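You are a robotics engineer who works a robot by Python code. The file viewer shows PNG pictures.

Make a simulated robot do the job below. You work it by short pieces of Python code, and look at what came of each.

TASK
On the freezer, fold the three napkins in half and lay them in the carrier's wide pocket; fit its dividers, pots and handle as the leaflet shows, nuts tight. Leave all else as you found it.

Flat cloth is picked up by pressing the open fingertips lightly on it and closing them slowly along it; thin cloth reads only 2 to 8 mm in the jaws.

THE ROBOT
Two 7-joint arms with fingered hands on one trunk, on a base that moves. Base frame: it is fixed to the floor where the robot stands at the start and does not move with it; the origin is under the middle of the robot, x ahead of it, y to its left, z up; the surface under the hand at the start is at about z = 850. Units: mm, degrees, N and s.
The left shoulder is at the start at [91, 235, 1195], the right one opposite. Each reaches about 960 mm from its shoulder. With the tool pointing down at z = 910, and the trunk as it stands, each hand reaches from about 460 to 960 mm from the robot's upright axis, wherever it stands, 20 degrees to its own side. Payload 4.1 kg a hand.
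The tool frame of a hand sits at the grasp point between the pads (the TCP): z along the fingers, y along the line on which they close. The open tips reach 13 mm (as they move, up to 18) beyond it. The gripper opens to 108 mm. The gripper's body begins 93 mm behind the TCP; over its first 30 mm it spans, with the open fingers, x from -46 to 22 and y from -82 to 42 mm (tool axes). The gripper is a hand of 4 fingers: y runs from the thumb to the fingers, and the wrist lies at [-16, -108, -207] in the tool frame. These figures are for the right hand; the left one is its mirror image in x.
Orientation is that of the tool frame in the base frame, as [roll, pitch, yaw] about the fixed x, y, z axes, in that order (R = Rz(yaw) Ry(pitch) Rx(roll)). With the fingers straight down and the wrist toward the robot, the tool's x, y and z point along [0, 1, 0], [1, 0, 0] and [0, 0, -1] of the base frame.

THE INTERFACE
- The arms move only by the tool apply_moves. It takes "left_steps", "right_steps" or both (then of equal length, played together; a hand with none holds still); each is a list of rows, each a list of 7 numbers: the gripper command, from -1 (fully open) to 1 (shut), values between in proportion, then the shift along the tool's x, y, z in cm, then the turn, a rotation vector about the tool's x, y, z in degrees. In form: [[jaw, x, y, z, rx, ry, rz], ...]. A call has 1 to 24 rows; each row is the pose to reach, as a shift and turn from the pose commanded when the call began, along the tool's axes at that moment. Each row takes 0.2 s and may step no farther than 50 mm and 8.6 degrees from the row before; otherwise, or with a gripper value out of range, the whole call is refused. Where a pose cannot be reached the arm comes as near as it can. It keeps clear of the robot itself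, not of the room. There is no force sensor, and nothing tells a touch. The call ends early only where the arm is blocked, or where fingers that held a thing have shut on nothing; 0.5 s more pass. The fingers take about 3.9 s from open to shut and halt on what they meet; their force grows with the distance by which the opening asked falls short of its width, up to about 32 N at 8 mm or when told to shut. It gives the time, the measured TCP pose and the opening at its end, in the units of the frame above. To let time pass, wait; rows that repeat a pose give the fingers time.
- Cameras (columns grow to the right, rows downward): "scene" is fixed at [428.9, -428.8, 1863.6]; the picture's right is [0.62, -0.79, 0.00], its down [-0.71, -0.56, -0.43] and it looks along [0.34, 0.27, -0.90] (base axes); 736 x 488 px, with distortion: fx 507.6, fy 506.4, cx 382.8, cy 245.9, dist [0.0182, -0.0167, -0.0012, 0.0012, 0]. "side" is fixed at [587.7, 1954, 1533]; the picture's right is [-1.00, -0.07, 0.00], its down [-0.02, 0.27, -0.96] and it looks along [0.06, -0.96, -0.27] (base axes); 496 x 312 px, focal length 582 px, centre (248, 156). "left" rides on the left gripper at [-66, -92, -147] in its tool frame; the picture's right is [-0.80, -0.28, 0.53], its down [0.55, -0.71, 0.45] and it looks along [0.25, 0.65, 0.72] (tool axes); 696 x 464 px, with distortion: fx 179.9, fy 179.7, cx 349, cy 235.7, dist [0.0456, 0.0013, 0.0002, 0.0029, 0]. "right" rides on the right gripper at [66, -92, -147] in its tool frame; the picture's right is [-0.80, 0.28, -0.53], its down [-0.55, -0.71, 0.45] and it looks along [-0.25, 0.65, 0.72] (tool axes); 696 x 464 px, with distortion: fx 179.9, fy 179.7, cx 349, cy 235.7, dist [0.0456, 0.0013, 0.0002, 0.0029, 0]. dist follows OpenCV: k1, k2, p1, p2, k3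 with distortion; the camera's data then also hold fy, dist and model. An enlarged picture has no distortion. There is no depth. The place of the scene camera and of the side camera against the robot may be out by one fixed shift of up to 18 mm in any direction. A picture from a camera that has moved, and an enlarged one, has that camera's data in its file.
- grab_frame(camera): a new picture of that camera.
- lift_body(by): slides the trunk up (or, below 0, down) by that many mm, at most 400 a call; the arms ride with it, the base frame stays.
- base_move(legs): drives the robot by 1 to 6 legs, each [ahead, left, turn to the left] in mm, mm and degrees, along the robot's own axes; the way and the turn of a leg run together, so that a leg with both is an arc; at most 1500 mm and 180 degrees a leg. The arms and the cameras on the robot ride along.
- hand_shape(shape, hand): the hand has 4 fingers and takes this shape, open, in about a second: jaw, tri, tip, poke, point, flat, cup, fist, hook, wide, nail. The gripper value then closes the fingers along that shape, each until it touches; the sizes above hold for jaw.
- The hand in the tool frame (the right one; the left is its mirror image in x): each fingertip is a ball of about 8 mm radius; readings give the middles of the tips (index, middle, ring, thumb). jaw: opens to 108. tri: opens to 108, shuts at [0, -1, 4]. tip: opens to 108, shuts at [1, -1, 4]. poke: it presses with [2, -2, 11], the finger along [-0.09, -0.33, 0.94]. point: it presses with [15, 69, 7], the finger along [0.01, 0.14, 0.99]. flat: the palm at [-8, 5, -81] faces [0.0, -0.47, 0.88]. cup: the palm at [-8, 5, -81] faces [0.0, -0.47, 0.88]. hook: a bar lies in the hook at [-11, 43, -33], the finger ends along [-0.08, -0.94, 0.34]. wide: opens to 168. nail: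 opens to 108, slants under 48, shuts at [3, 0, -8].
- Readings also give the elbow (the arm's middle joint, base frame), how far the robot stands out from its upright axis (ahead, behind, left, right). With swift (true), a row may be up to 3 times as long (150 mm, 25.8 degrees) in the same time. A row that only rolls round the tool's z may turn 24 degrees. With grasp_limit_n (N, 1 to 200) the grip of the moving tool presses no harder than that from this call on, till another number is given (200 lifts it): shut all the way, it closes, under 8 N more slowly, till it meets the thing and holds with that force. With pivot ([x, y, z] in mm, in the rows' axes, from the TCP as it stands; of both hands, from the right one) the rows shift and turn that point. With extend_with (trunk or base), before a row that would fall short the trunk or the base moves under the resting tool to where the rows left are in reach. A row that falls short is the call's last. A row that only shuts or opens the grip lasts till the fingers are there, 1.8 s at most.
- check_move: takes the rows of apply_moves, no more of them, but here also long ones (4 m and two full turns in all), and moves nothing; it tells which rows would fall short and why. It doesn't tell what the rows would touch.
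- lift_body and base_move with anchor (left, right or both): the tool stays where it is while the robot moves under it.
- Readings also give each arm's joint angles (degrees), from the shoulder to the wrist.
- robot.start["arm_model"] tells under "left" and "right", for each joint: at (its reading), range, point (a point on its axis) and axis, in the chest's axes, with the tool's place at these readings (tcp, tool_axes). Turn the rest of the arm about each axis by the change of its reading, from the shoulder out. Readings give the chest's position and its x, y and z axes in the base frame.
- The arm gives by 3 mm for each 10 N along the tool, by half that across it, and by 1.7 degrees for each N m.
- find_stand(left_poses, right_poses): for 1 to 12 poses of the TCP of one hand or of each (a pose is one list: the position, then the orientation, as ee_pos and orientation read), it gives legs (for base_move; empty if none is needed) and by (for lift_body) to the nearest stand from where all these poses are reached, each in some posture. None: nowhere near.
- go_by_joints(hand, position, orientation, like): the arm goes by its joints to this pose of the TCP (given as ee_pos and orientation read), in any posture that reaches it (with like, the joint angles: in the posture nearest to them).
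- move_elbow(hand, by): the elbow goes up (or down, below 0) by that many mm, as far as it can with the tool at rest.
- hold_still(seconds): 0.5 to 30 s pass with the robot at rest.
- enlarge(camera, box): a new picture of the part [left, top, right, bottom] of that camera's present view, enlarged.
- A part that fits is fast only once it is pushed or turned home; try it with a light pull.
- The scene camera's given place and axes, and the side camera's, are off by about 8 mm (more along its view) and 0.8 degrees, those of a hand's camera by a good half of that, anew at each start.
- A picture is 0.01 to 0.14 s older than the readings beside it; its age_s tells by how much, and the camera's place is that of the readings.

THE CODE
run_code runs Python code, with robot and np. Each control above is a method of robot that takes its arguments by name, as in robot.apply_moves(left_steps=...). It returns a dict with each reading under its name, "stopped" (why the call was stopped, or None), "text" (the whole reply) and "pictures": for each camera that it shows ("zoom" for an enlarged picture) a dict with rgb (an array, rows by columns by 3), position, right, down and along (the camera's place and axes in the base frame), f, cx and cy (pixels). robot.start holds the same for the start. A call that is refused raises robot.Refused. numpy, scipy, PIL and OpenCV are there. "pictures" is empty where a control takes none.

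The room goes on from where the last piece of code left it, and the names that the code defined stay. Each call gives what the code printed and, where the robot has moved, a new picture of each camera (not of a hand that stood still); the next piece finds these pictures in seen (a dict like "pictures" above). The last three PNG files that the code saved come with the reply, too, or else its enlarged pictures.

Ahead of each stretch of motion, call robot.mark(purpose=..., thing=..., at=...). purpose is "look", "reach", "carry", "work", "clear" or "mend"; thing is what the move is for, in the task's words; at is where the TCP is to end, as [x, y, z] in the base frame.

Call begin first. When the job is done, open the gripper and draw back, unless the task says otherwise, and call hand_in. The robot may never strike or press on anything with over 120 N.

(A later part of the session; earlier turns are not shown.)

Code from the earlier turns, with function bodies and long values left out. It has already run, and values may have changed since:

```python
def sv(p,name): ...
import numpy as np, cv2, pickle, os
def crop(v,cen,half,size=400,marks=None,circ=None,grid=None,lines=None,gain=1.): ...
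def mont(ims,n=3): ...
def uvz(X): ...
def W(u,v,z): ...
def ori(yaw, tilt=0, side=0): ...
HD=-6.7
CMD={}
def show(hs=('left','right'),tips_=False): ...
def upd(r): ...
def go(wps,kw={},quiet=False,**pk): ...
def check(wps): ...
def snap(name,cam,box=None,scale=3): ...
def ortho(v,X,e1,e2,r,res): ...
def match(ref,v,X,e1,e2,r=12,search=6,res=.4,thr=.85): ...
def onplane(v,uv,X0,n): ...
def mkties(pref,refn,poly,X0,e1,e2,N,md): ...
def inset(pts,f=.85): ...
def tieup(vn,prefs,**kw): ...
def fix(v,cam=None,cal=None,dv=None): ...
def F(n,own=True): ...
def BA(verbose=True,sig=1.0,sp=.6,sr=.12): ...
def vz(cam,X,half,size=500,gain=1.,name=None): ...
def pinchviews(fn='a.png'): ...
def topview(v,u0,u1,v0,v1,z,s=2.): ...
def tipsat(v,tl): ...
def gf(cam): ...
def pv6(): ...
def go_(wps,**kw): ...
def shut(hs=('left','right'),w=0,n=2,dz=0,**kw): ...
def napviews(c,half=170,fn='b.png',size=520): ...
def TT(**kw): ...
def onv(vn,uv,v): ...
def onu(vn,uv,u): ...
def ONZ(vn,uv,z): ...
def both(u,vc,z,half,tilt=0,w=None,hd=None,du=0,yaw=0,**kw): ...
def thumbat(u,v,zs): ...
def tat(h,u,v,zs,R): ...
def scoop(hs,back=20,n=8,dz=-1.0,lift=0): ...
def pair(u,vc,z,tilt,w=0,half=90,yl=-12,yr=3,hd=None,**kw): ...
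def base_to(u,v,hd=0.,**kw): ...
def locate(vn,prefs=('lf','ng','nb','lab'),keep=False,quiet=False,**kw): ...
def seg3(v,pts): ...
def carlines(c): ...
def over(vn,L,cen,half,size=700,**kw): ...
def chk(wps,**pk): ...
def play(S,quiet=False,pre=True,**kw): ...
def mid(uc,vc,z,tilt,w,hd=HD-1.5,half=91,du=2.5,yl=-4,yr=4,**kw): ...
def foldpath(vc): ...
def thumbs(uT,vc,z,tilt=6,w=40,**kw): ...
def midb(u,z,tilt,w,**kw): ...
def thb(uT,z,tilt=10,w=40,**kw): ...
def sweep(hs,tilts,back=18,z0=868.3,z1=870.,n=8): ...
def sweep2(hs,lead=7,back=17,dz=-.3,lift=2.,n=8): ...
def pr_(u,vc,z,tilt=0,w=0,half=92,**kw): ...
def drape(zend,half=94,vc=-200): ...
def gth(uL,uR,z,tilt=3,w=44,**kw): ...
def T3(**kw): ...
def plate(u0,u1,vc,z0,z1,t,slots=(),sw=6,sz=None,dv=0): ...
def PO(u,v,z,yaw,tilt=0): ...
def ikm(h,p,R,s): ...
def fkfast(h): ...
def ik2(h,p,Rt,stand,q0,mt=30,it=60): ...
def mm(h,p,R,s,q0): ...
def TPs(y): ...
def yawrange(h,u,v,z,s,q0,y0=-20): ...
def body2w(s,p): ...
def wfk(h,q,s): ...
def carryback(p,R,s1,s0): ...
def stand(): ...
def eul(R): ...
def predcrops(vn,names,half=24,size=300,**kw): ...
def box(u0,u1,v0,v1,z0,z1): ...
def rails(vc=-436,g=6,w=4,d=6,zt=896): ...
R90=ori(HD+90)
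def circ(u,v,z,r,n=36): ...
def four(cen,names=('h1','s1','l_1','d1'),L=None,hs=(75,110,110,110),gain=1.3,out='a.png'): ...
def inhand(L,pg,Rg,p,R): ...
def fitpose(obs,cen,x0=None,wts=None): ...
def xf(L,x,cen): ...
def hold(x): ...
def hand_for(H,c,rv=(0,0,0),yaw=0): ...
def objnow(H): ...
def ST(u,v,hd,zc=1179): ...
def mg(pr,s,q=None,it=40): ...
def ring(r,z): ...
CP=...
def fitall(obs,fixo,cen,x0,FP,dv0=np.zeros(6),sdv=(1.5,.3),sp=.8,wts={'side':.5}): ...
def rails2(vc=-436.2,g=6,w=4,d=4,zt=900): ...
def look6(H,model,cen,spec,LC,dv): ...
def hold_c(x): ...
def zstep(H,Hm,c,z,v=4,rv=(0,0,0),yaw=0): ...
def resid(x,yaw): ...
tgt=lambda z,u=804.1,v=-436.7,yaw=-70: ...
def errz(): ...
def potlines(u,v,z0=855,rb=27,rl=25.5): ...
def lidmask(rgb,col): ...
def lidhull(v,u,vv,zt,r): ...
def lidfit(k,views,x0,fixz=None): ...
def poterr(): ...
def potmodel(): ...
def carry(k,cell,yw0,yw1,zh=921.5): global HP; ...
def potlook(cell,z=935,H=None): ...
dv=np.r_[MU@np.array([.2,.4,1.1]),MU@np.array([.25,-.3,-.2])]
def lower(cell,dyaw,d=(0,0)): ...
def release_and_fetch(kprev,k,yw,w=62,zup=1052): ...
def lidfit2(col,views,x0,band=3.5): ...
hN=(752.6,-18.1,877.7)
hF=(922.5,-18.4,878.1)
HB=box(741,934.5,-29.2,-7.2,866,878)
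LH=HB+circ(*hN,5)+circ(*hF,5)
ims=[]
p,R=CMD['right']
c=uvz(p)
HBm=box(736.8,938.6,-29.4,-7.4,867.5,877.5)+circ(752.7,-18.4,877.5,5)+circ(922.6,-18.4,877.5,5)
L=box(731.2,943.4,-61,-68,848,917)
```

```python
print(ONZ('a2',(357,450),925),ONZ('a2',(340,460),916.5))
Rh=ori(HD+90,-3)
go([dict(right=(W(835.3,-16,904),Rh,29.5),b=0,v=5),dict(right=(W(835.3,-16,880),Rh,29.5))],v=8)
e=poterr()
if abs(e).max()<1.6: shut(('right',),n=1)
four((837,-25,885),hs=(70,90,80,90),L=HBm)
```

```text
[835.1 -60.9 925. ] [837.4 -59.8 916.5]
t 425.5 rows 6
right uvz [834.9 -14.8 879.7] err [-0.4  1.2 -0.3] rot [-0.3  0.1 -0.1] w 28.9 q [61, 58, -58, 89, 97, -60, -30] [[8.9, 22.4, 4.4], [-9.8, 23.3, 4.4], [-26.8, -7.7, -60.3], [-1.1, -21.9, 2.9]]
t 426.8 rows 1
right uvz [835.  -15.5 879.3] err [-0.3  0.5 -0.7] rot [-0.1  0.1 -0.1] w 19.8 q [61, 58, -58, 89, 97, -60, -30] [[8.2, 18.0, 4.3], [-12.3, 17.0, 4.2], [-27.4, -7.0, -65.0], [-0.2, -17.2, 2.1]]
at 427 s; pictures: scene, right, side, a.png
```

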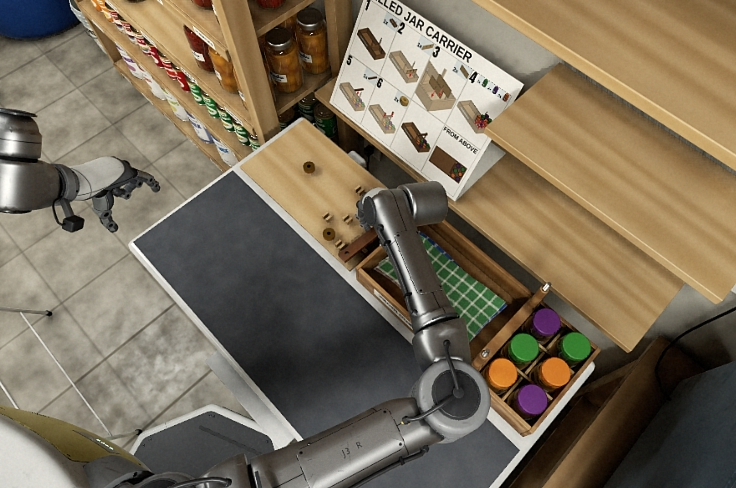

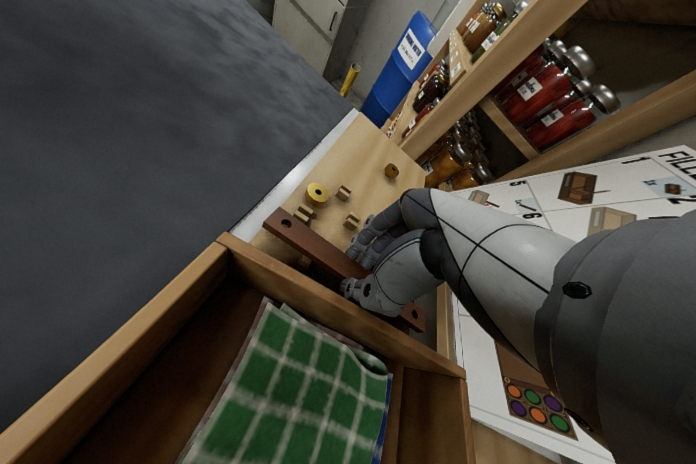

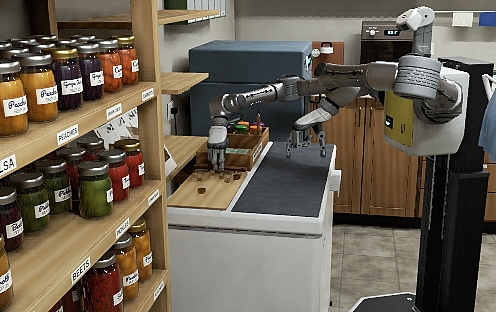

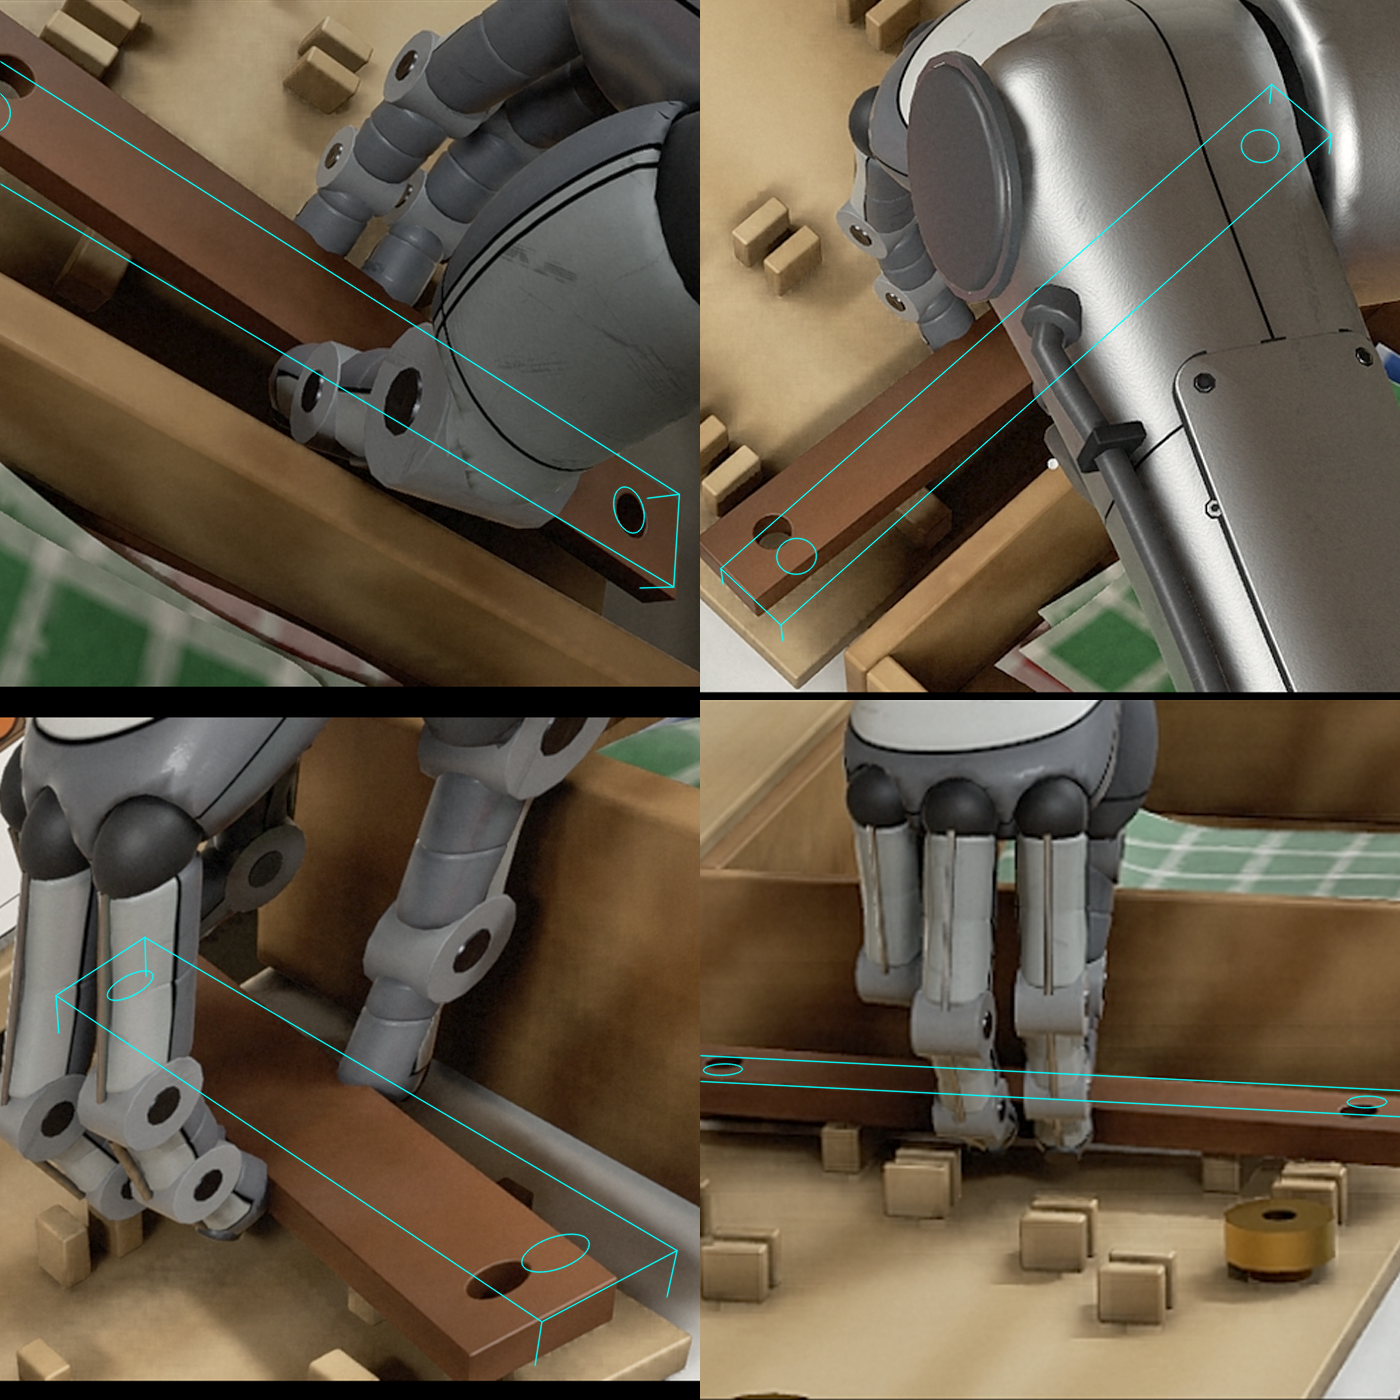

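```python
cenH=np.array([837.7,-18.4,872.5]); hNm=(752.7,-18.4,877.5); hFm=(922.7,-18.4,877.5)
obs=[('s1',hNm,(71,530)),('l_1',hNm,(497,580)),('h1',hNm,(6,78)),('h1',hFm,(630,512)),('d1',hFm,(25,364)),('d1',hNm,(660,409)),('l_1',(736.8,-29.4,877.5),(617,580)),('l_1',(736.8,-7.4,877.5),(470,655)),('h1',(938.6,-29.4,877.5),(675,598))]
x,r=fitpose(obs,cenH,[838,-14,872.5,0,0,-3]); print(x.round(1),r.round(1).tolist())
HH=hold(x); BN=np.array([751.4,-360.6,1028]); BF=np.array([921.5,-360.6,1027.6]); BC=(BN+BF)[:2]/2
robot.mark(purpose='carry',thing='handle',at=W(*BC,1015).tolist())
p,R=CMD['right']
go([dict(right=(p+W(0,1,14),R,0),v=8,b=0),dict(right=(p+W(0,3,75),R,0),v=25,b=15),dict(right=(*hand_for(HH,(837,-150,1050)),0),b=70),dict(right=(*hand_for(HH,(*BC,1062)),0),b=12),dict(right=(*hand_for(HH,(*BC,1044)),0),v=10)])
BOLT=sum([circ(b[0],b[1],z,r) for b in(BN,BF) for z,r in((1028,3.2),(1003,8))],[])
specH=(('right',(751,-360.6,1038),25,1.6),('right',(921,-360.6,1038),25,1.6),('scene',(751,-360.6,1038),28,1.5),('side',(751,-360.6,1030),32,1.4),('side',(921,-360.6,1030),32,1.4),('scene',(921,-360.6,1038),28,1.5))
look6(HH,HBm,cenH,specH,BOLT,dv)
```

```text
[837.6 -14.8 873.1  -4.8   0.   -3.7] [[-0.2, 0.2], [0.4, 0.1], [0.8, -0.8], [0.0, 0.8], [-0.1, 0.1], [-0.3, 0.5], [-0.7, 0.1], [1.3, -0.1], [0.2, -0.5]]
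t 431.5 rows 17
right uvz [ 834.  -361.7 1049.3] err [ 0.1  0.3 -0.8] rot [ 0.1 -0.  -0.2] w 18.6 q [54, 90, -41, 75, 130, -87, -69] [[9.9, 16.5, 4.8], [-9.5, 16.9, 4.1], [-26.9, -4.3, -70.5], [-0.2, -17.2, 2.1]]
expected [ 836.5 -360.3 1043.2    0.1   -0.    -0.1]
at 431 s; pictures: scene, right, side, a.png, b.png
```

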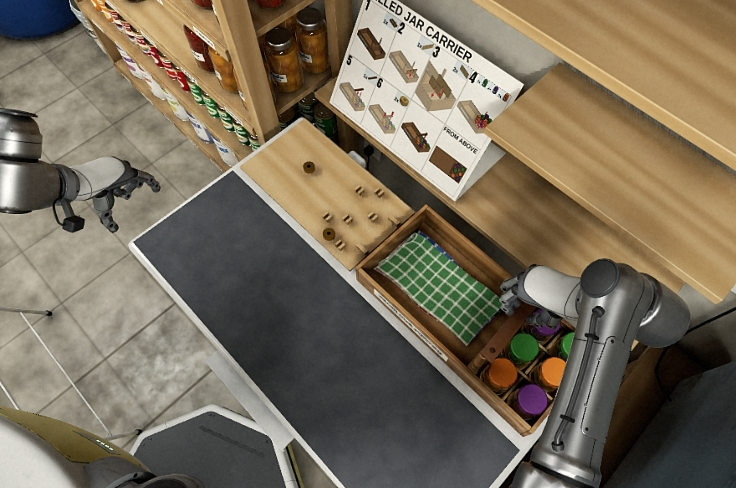

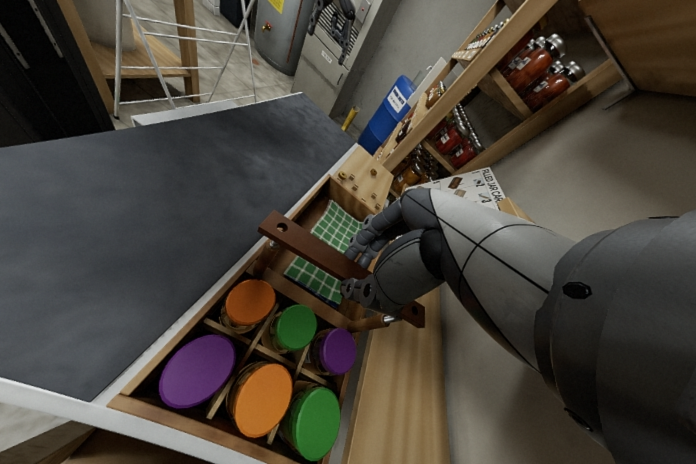

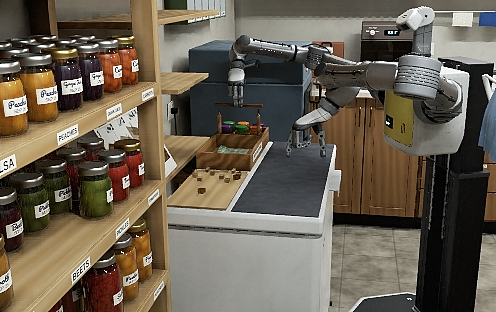

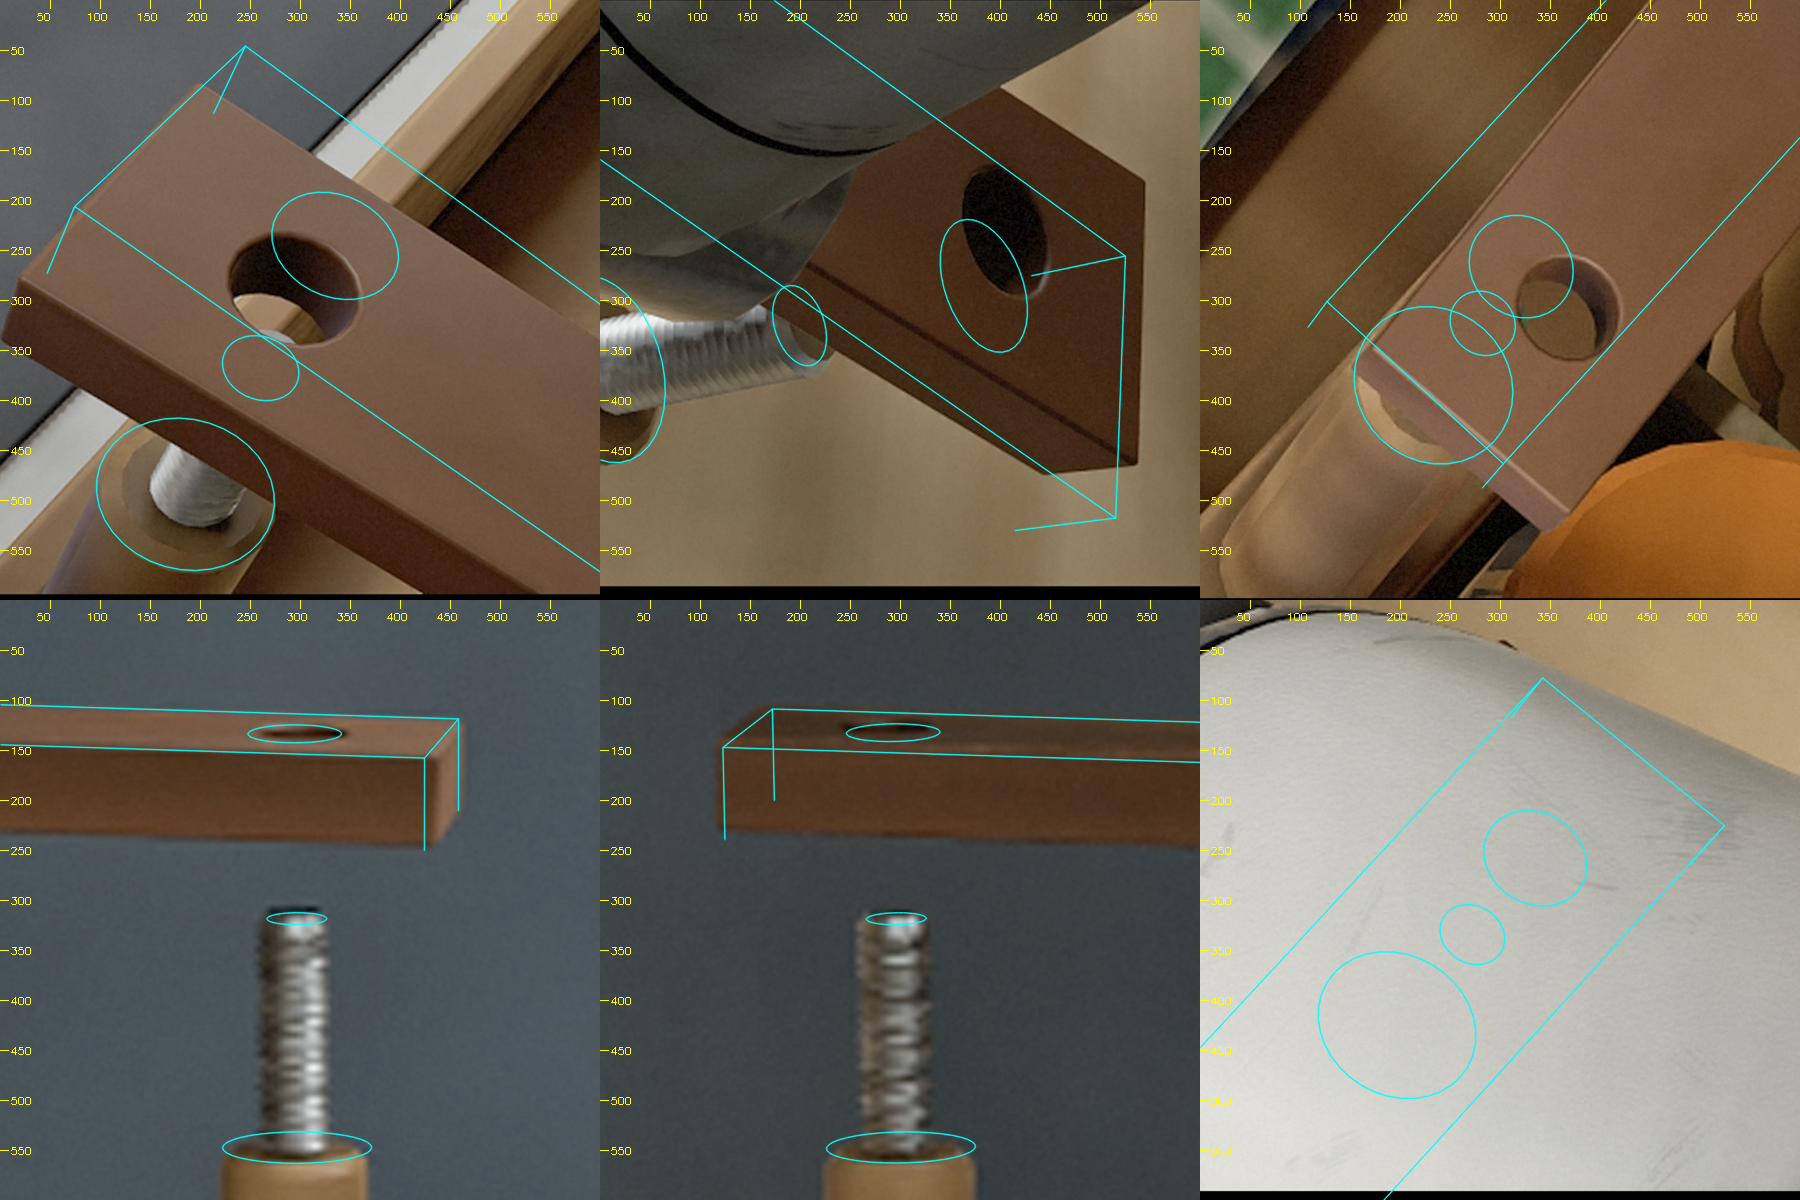

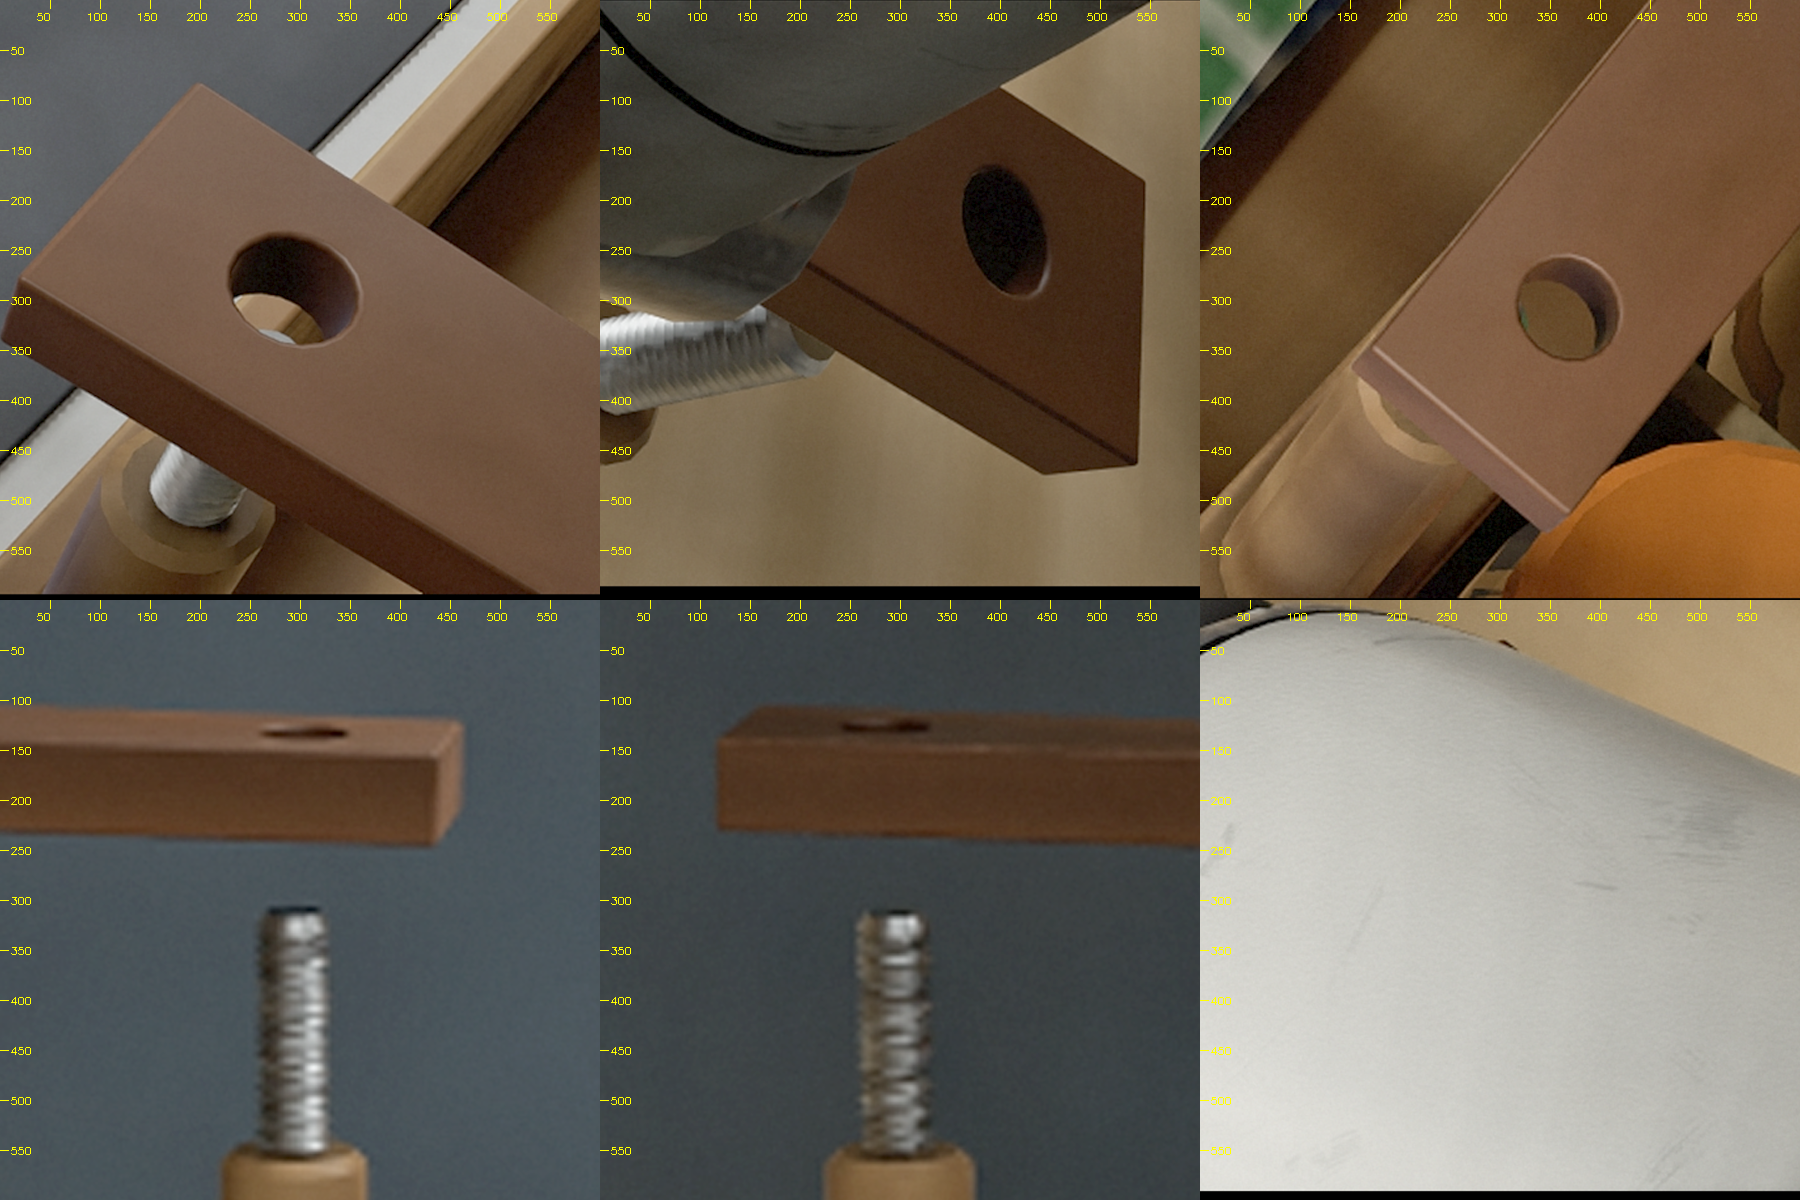

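```python
nT1=(736.8,-7.4,877.5);nT2=(736.8,-29.4,877.5);nB1=(736.8,-7.4,867.5);nB2=(736.8,-29.4,867.5);fT1=(938.6,-7.4,877.5);fT2=(938.6,-29.4,877.5);fB1=(938.6,-7.4,867.5);fB2=(938.6,-29.4,867.5)
CP.update(pN=(751.5,-360.6,1002.5),tF=(921.7,-360.6,1028.3),tN=(751.5,-360.6,1028.6))
obs=[('y0',hNm,(294,290)),('y0',nT1,(201,82)),('y0',nT2,(19,280)),('y1',hFm,(406,232)),('y1',fT1,(547,181)),('y1',fT2,(539,465)),('y1',fB2,(445,476)),
('y2',hNm,(370,308)),('y2',nT1,(172,347)),('y2',nT2,(369,513)),('y2',nB1,(151,368)),('y2',nB2,(348,534)),
('y3',hNm,(303,133)),('y3',nT1,(436,158)),('y3',nB1,(435,248)),('y3',nT2,(464,120)),('y4',hFm,(286,126)),('y4',fT1,(117,140)),('y4',fB1,(117,231))]
fo=[('y0','pN',(188,496)),('y1','tF',(208,323)),('y3','tN',(294,311)),('y4','tF',(293,314))]
x,dv2,FP2=fitall(obs,fo,cenH,[836.5,-360.3,1043,0,0,4],CP,sp=.4,dv0=dv,sdv=(.8,.2))
print([np.round(xf([[q]],x,cenH)[0][0],1).tolist() for q in (hNm,hFm)])
```

```text
pose [ 836.9 -361.2 1043.5    2.    -0.7    3.1] dv [0.4 0.3 0.4] [ 0.3 -0.3 -0.2]
res [[0.2, 0.2], [-0.7, 0.5], [0.4, -0.5], [0.1, 0.3], [-0.0, 1.1], [0.2, -0.6], [-0.2, -0.6], [-0.1, -0.0], [0.6, 0.6], [-0.7, -0.4], [0.6, 0.7], [-0.9, -0.5], [-0.2, -0.2], [0.0, -0.4], [-0.0, -0.2], [-0.3, -0.1], [-0.2, 0.0], [-0.1, -0.1], [-0.0, -0.0], [-0.0, -0.2], [0.0, -0.0], [0.1, 0.1], [0.0, 0.1]]
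{'pN': [751.7, -360.8, 1002.4], 'tF': [921.7, -360.6, 1028.3], 'tN': [751.5, -360.6, 1028.6]}
[[751.9, -366.0, 1047.4], [921.7, -356.7, 1049.6]]
at 431 s; pictures: none, as the robot has not moved
```

```python
dv=dv2; HBm=box(736.8,938.6,-30.3,-6.5,867.5,877.5)+circ(752.7,-18.4,877.5,5)+circ(922.7,-18.4,877.5,5)
HH=hold(x); HHc=hold_c(x); BC=(836.6,-360.6)
go([dict(right=(*hand_for(HHc,(*BC,1036)),0))],wr=1.,v=3)
specH=(('right',(751,-360.6,1035),22,1.6),('right',(921,-360.6,1035),22,1.6),('scene',(751,-360.6,1035),24,1.5),('side',(751,-360.6,1030),28,1.4),('side',(921,-360.6,1030),28,1.4))
look6(HH,HBm,cenH,specH,BOLT,dv)
```

```text
t 433.0 rows 5
right uvz [ 833.6 -360.3 1042.1] err [-0.1  0.7 -0.5] rot [-0.2  0.   0.1] w 18.6 q [53, 90, -42, 77, 128, -84, -65] [[9.7, 17.0, 3.6], [-9.5, 16.9, 4.1], [-26.9, -4.3, -70.5], [-0.2, -17.2, 2.1]]
expected [ 836.5 -360.2 1036.3   -0.3    0.     0.2]
at 433 s; pictures: scene, right, side, a.png, b.png
```

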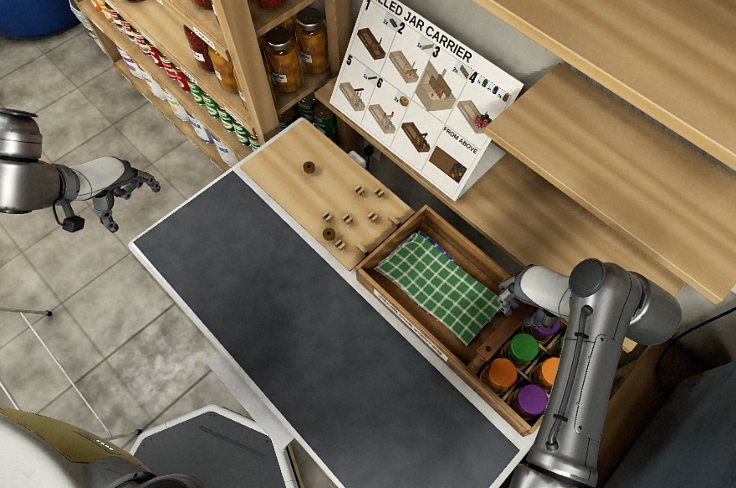

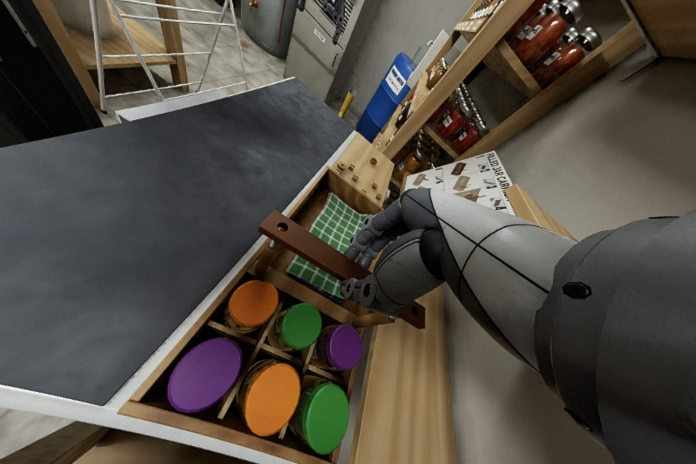

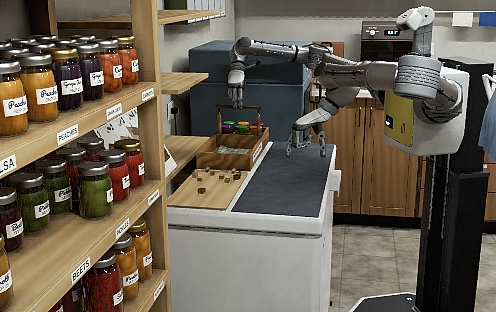

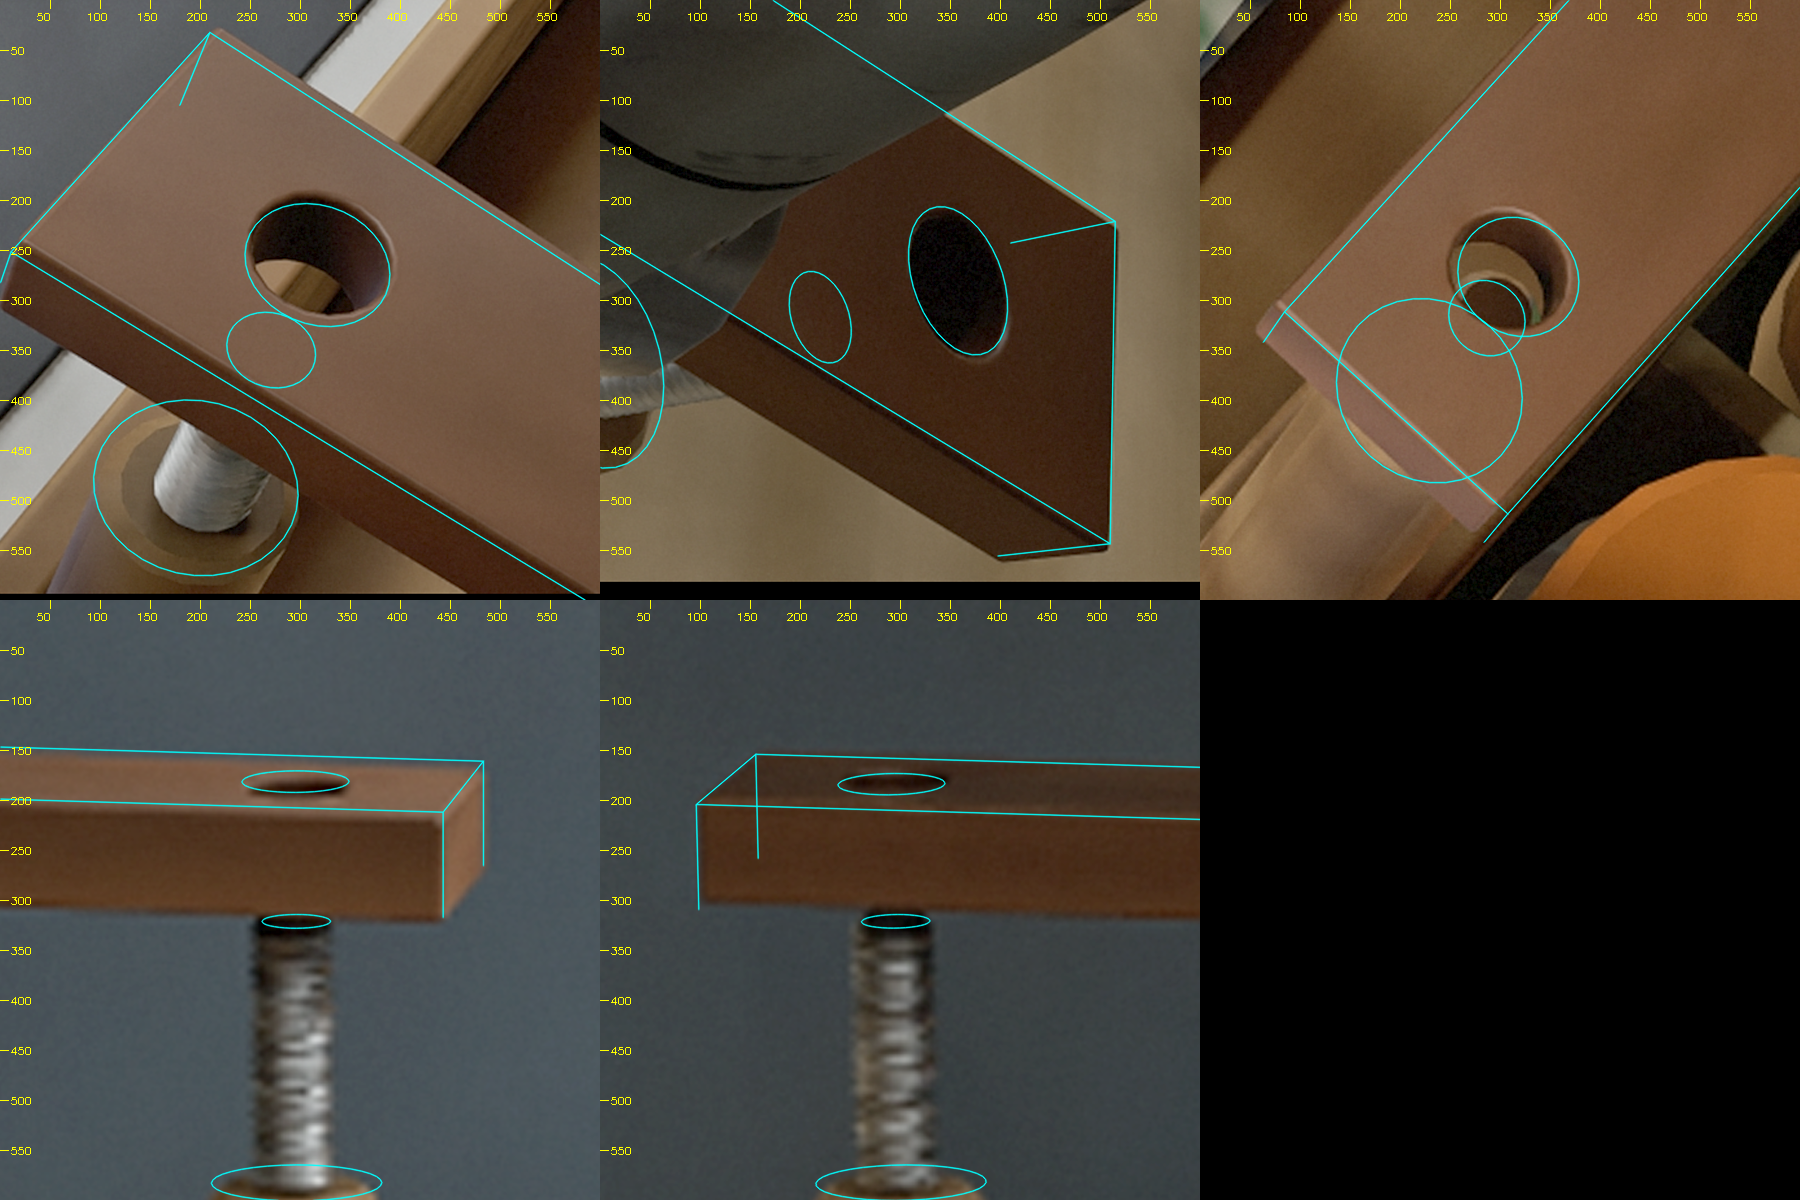

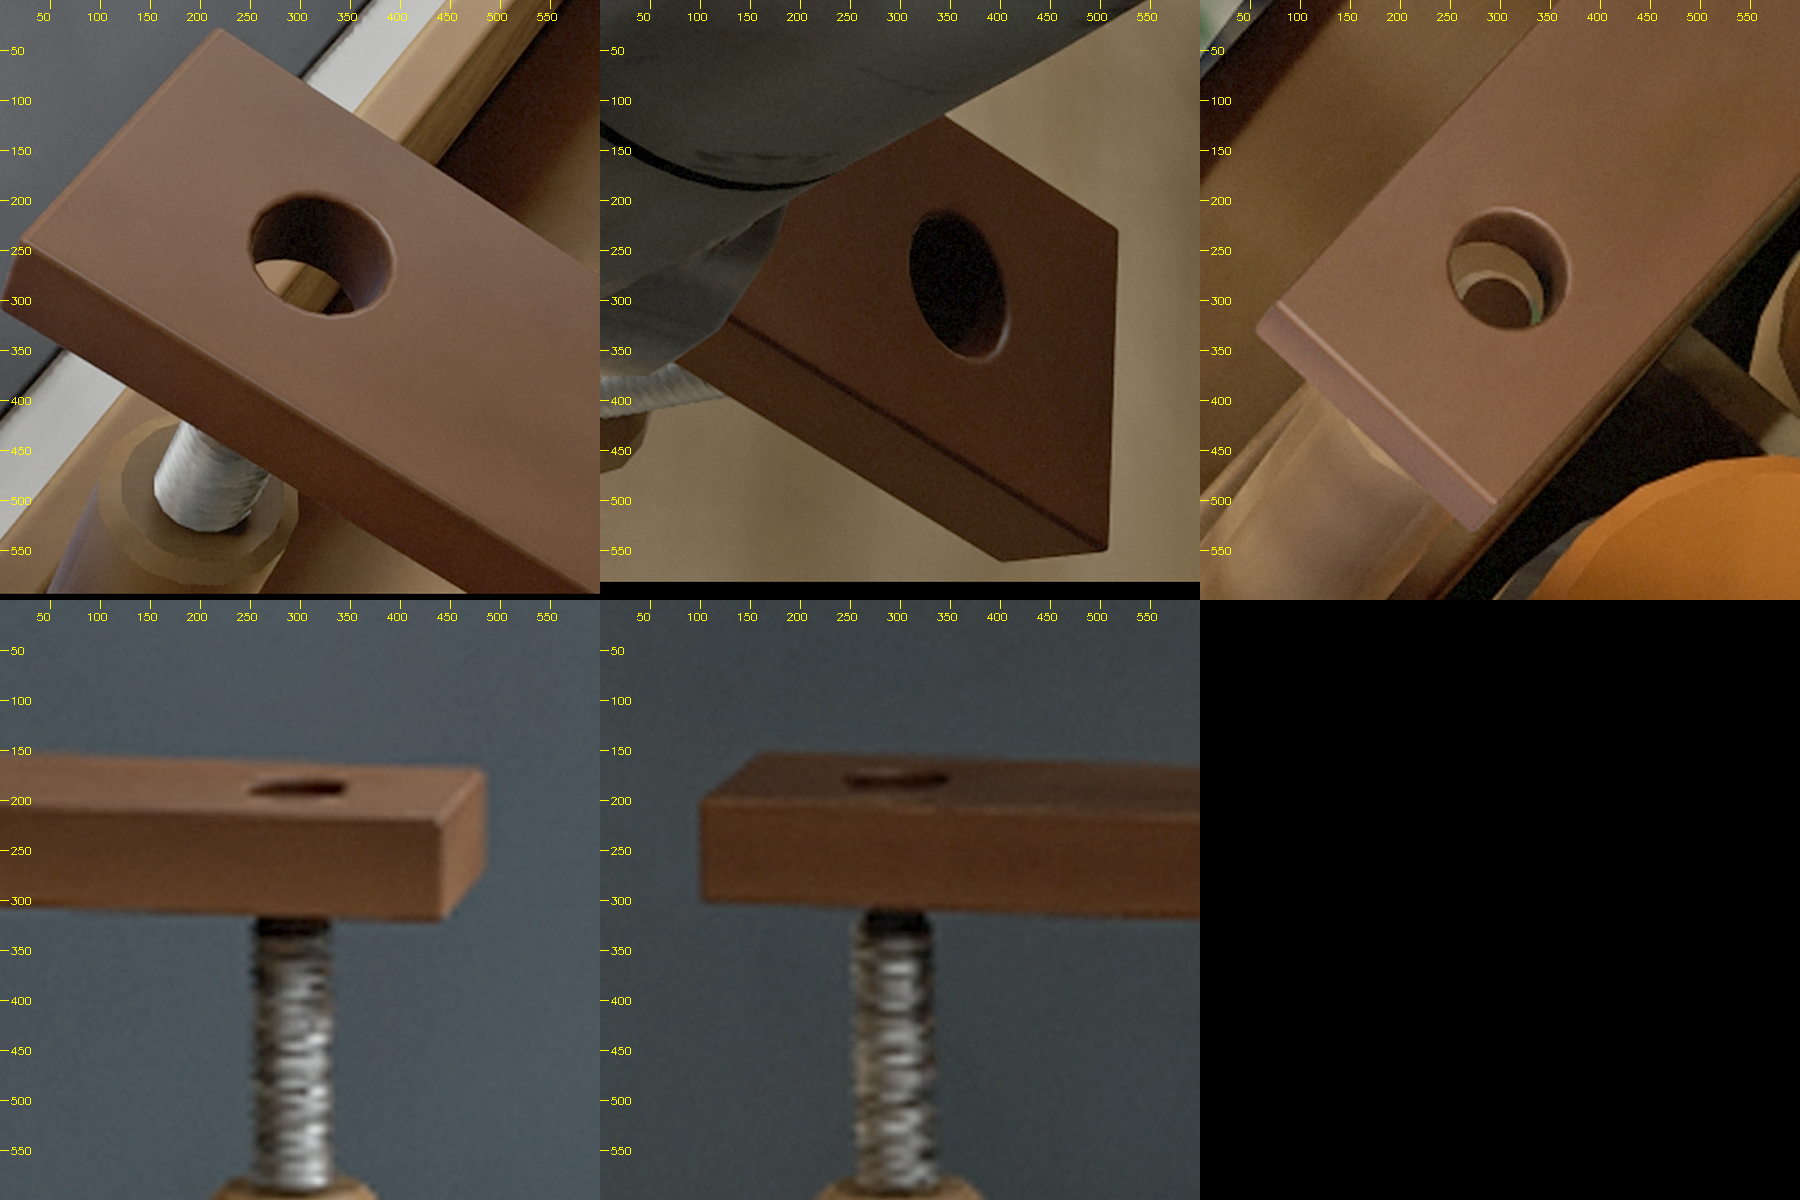

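```python
BC=(836.8,-361.2)
robot.mark(purpose='work',thing='handle',at=hand_for(HHc,(*BC,1008))[0].tolist())
go([dict(right=(*hand_for(HHc,(*BC,1028.5)),0))],wr=1.,v=2.5)
specH=(('right',(751,-360.6,1028),22,1.6),('right',(921,-360.6,1028),22,1.6),('scene',(751,-360.6,1028),24,1.5),('side',(751,-360.6,1025),28,1.4),('side',(921,-360.6,1025),28,1.4))
look6(HH,HBm,cenH,specH,BOLT,dv)
```

```text
t 434.5 rows 5
right uvz [ 833.9 -361.4 1034.3] err [-0.1  0.2 -0.8] rot [-0.1 -0.1  0.1] w 18.6 q [52, 90, -42, 77, 128, -84, -66] [[9.7, 17.0, 3.6], [-9.5, 16.9, 4.1], [-26.9, -4.3, -70.5], [-0.2, -17.2, 2.1]]
expected [ 836.7 -361.2 1028.5   -0.2   -0.1    0.2]
at 434 s; pictures: scene, right, side, a.png, b.png
```

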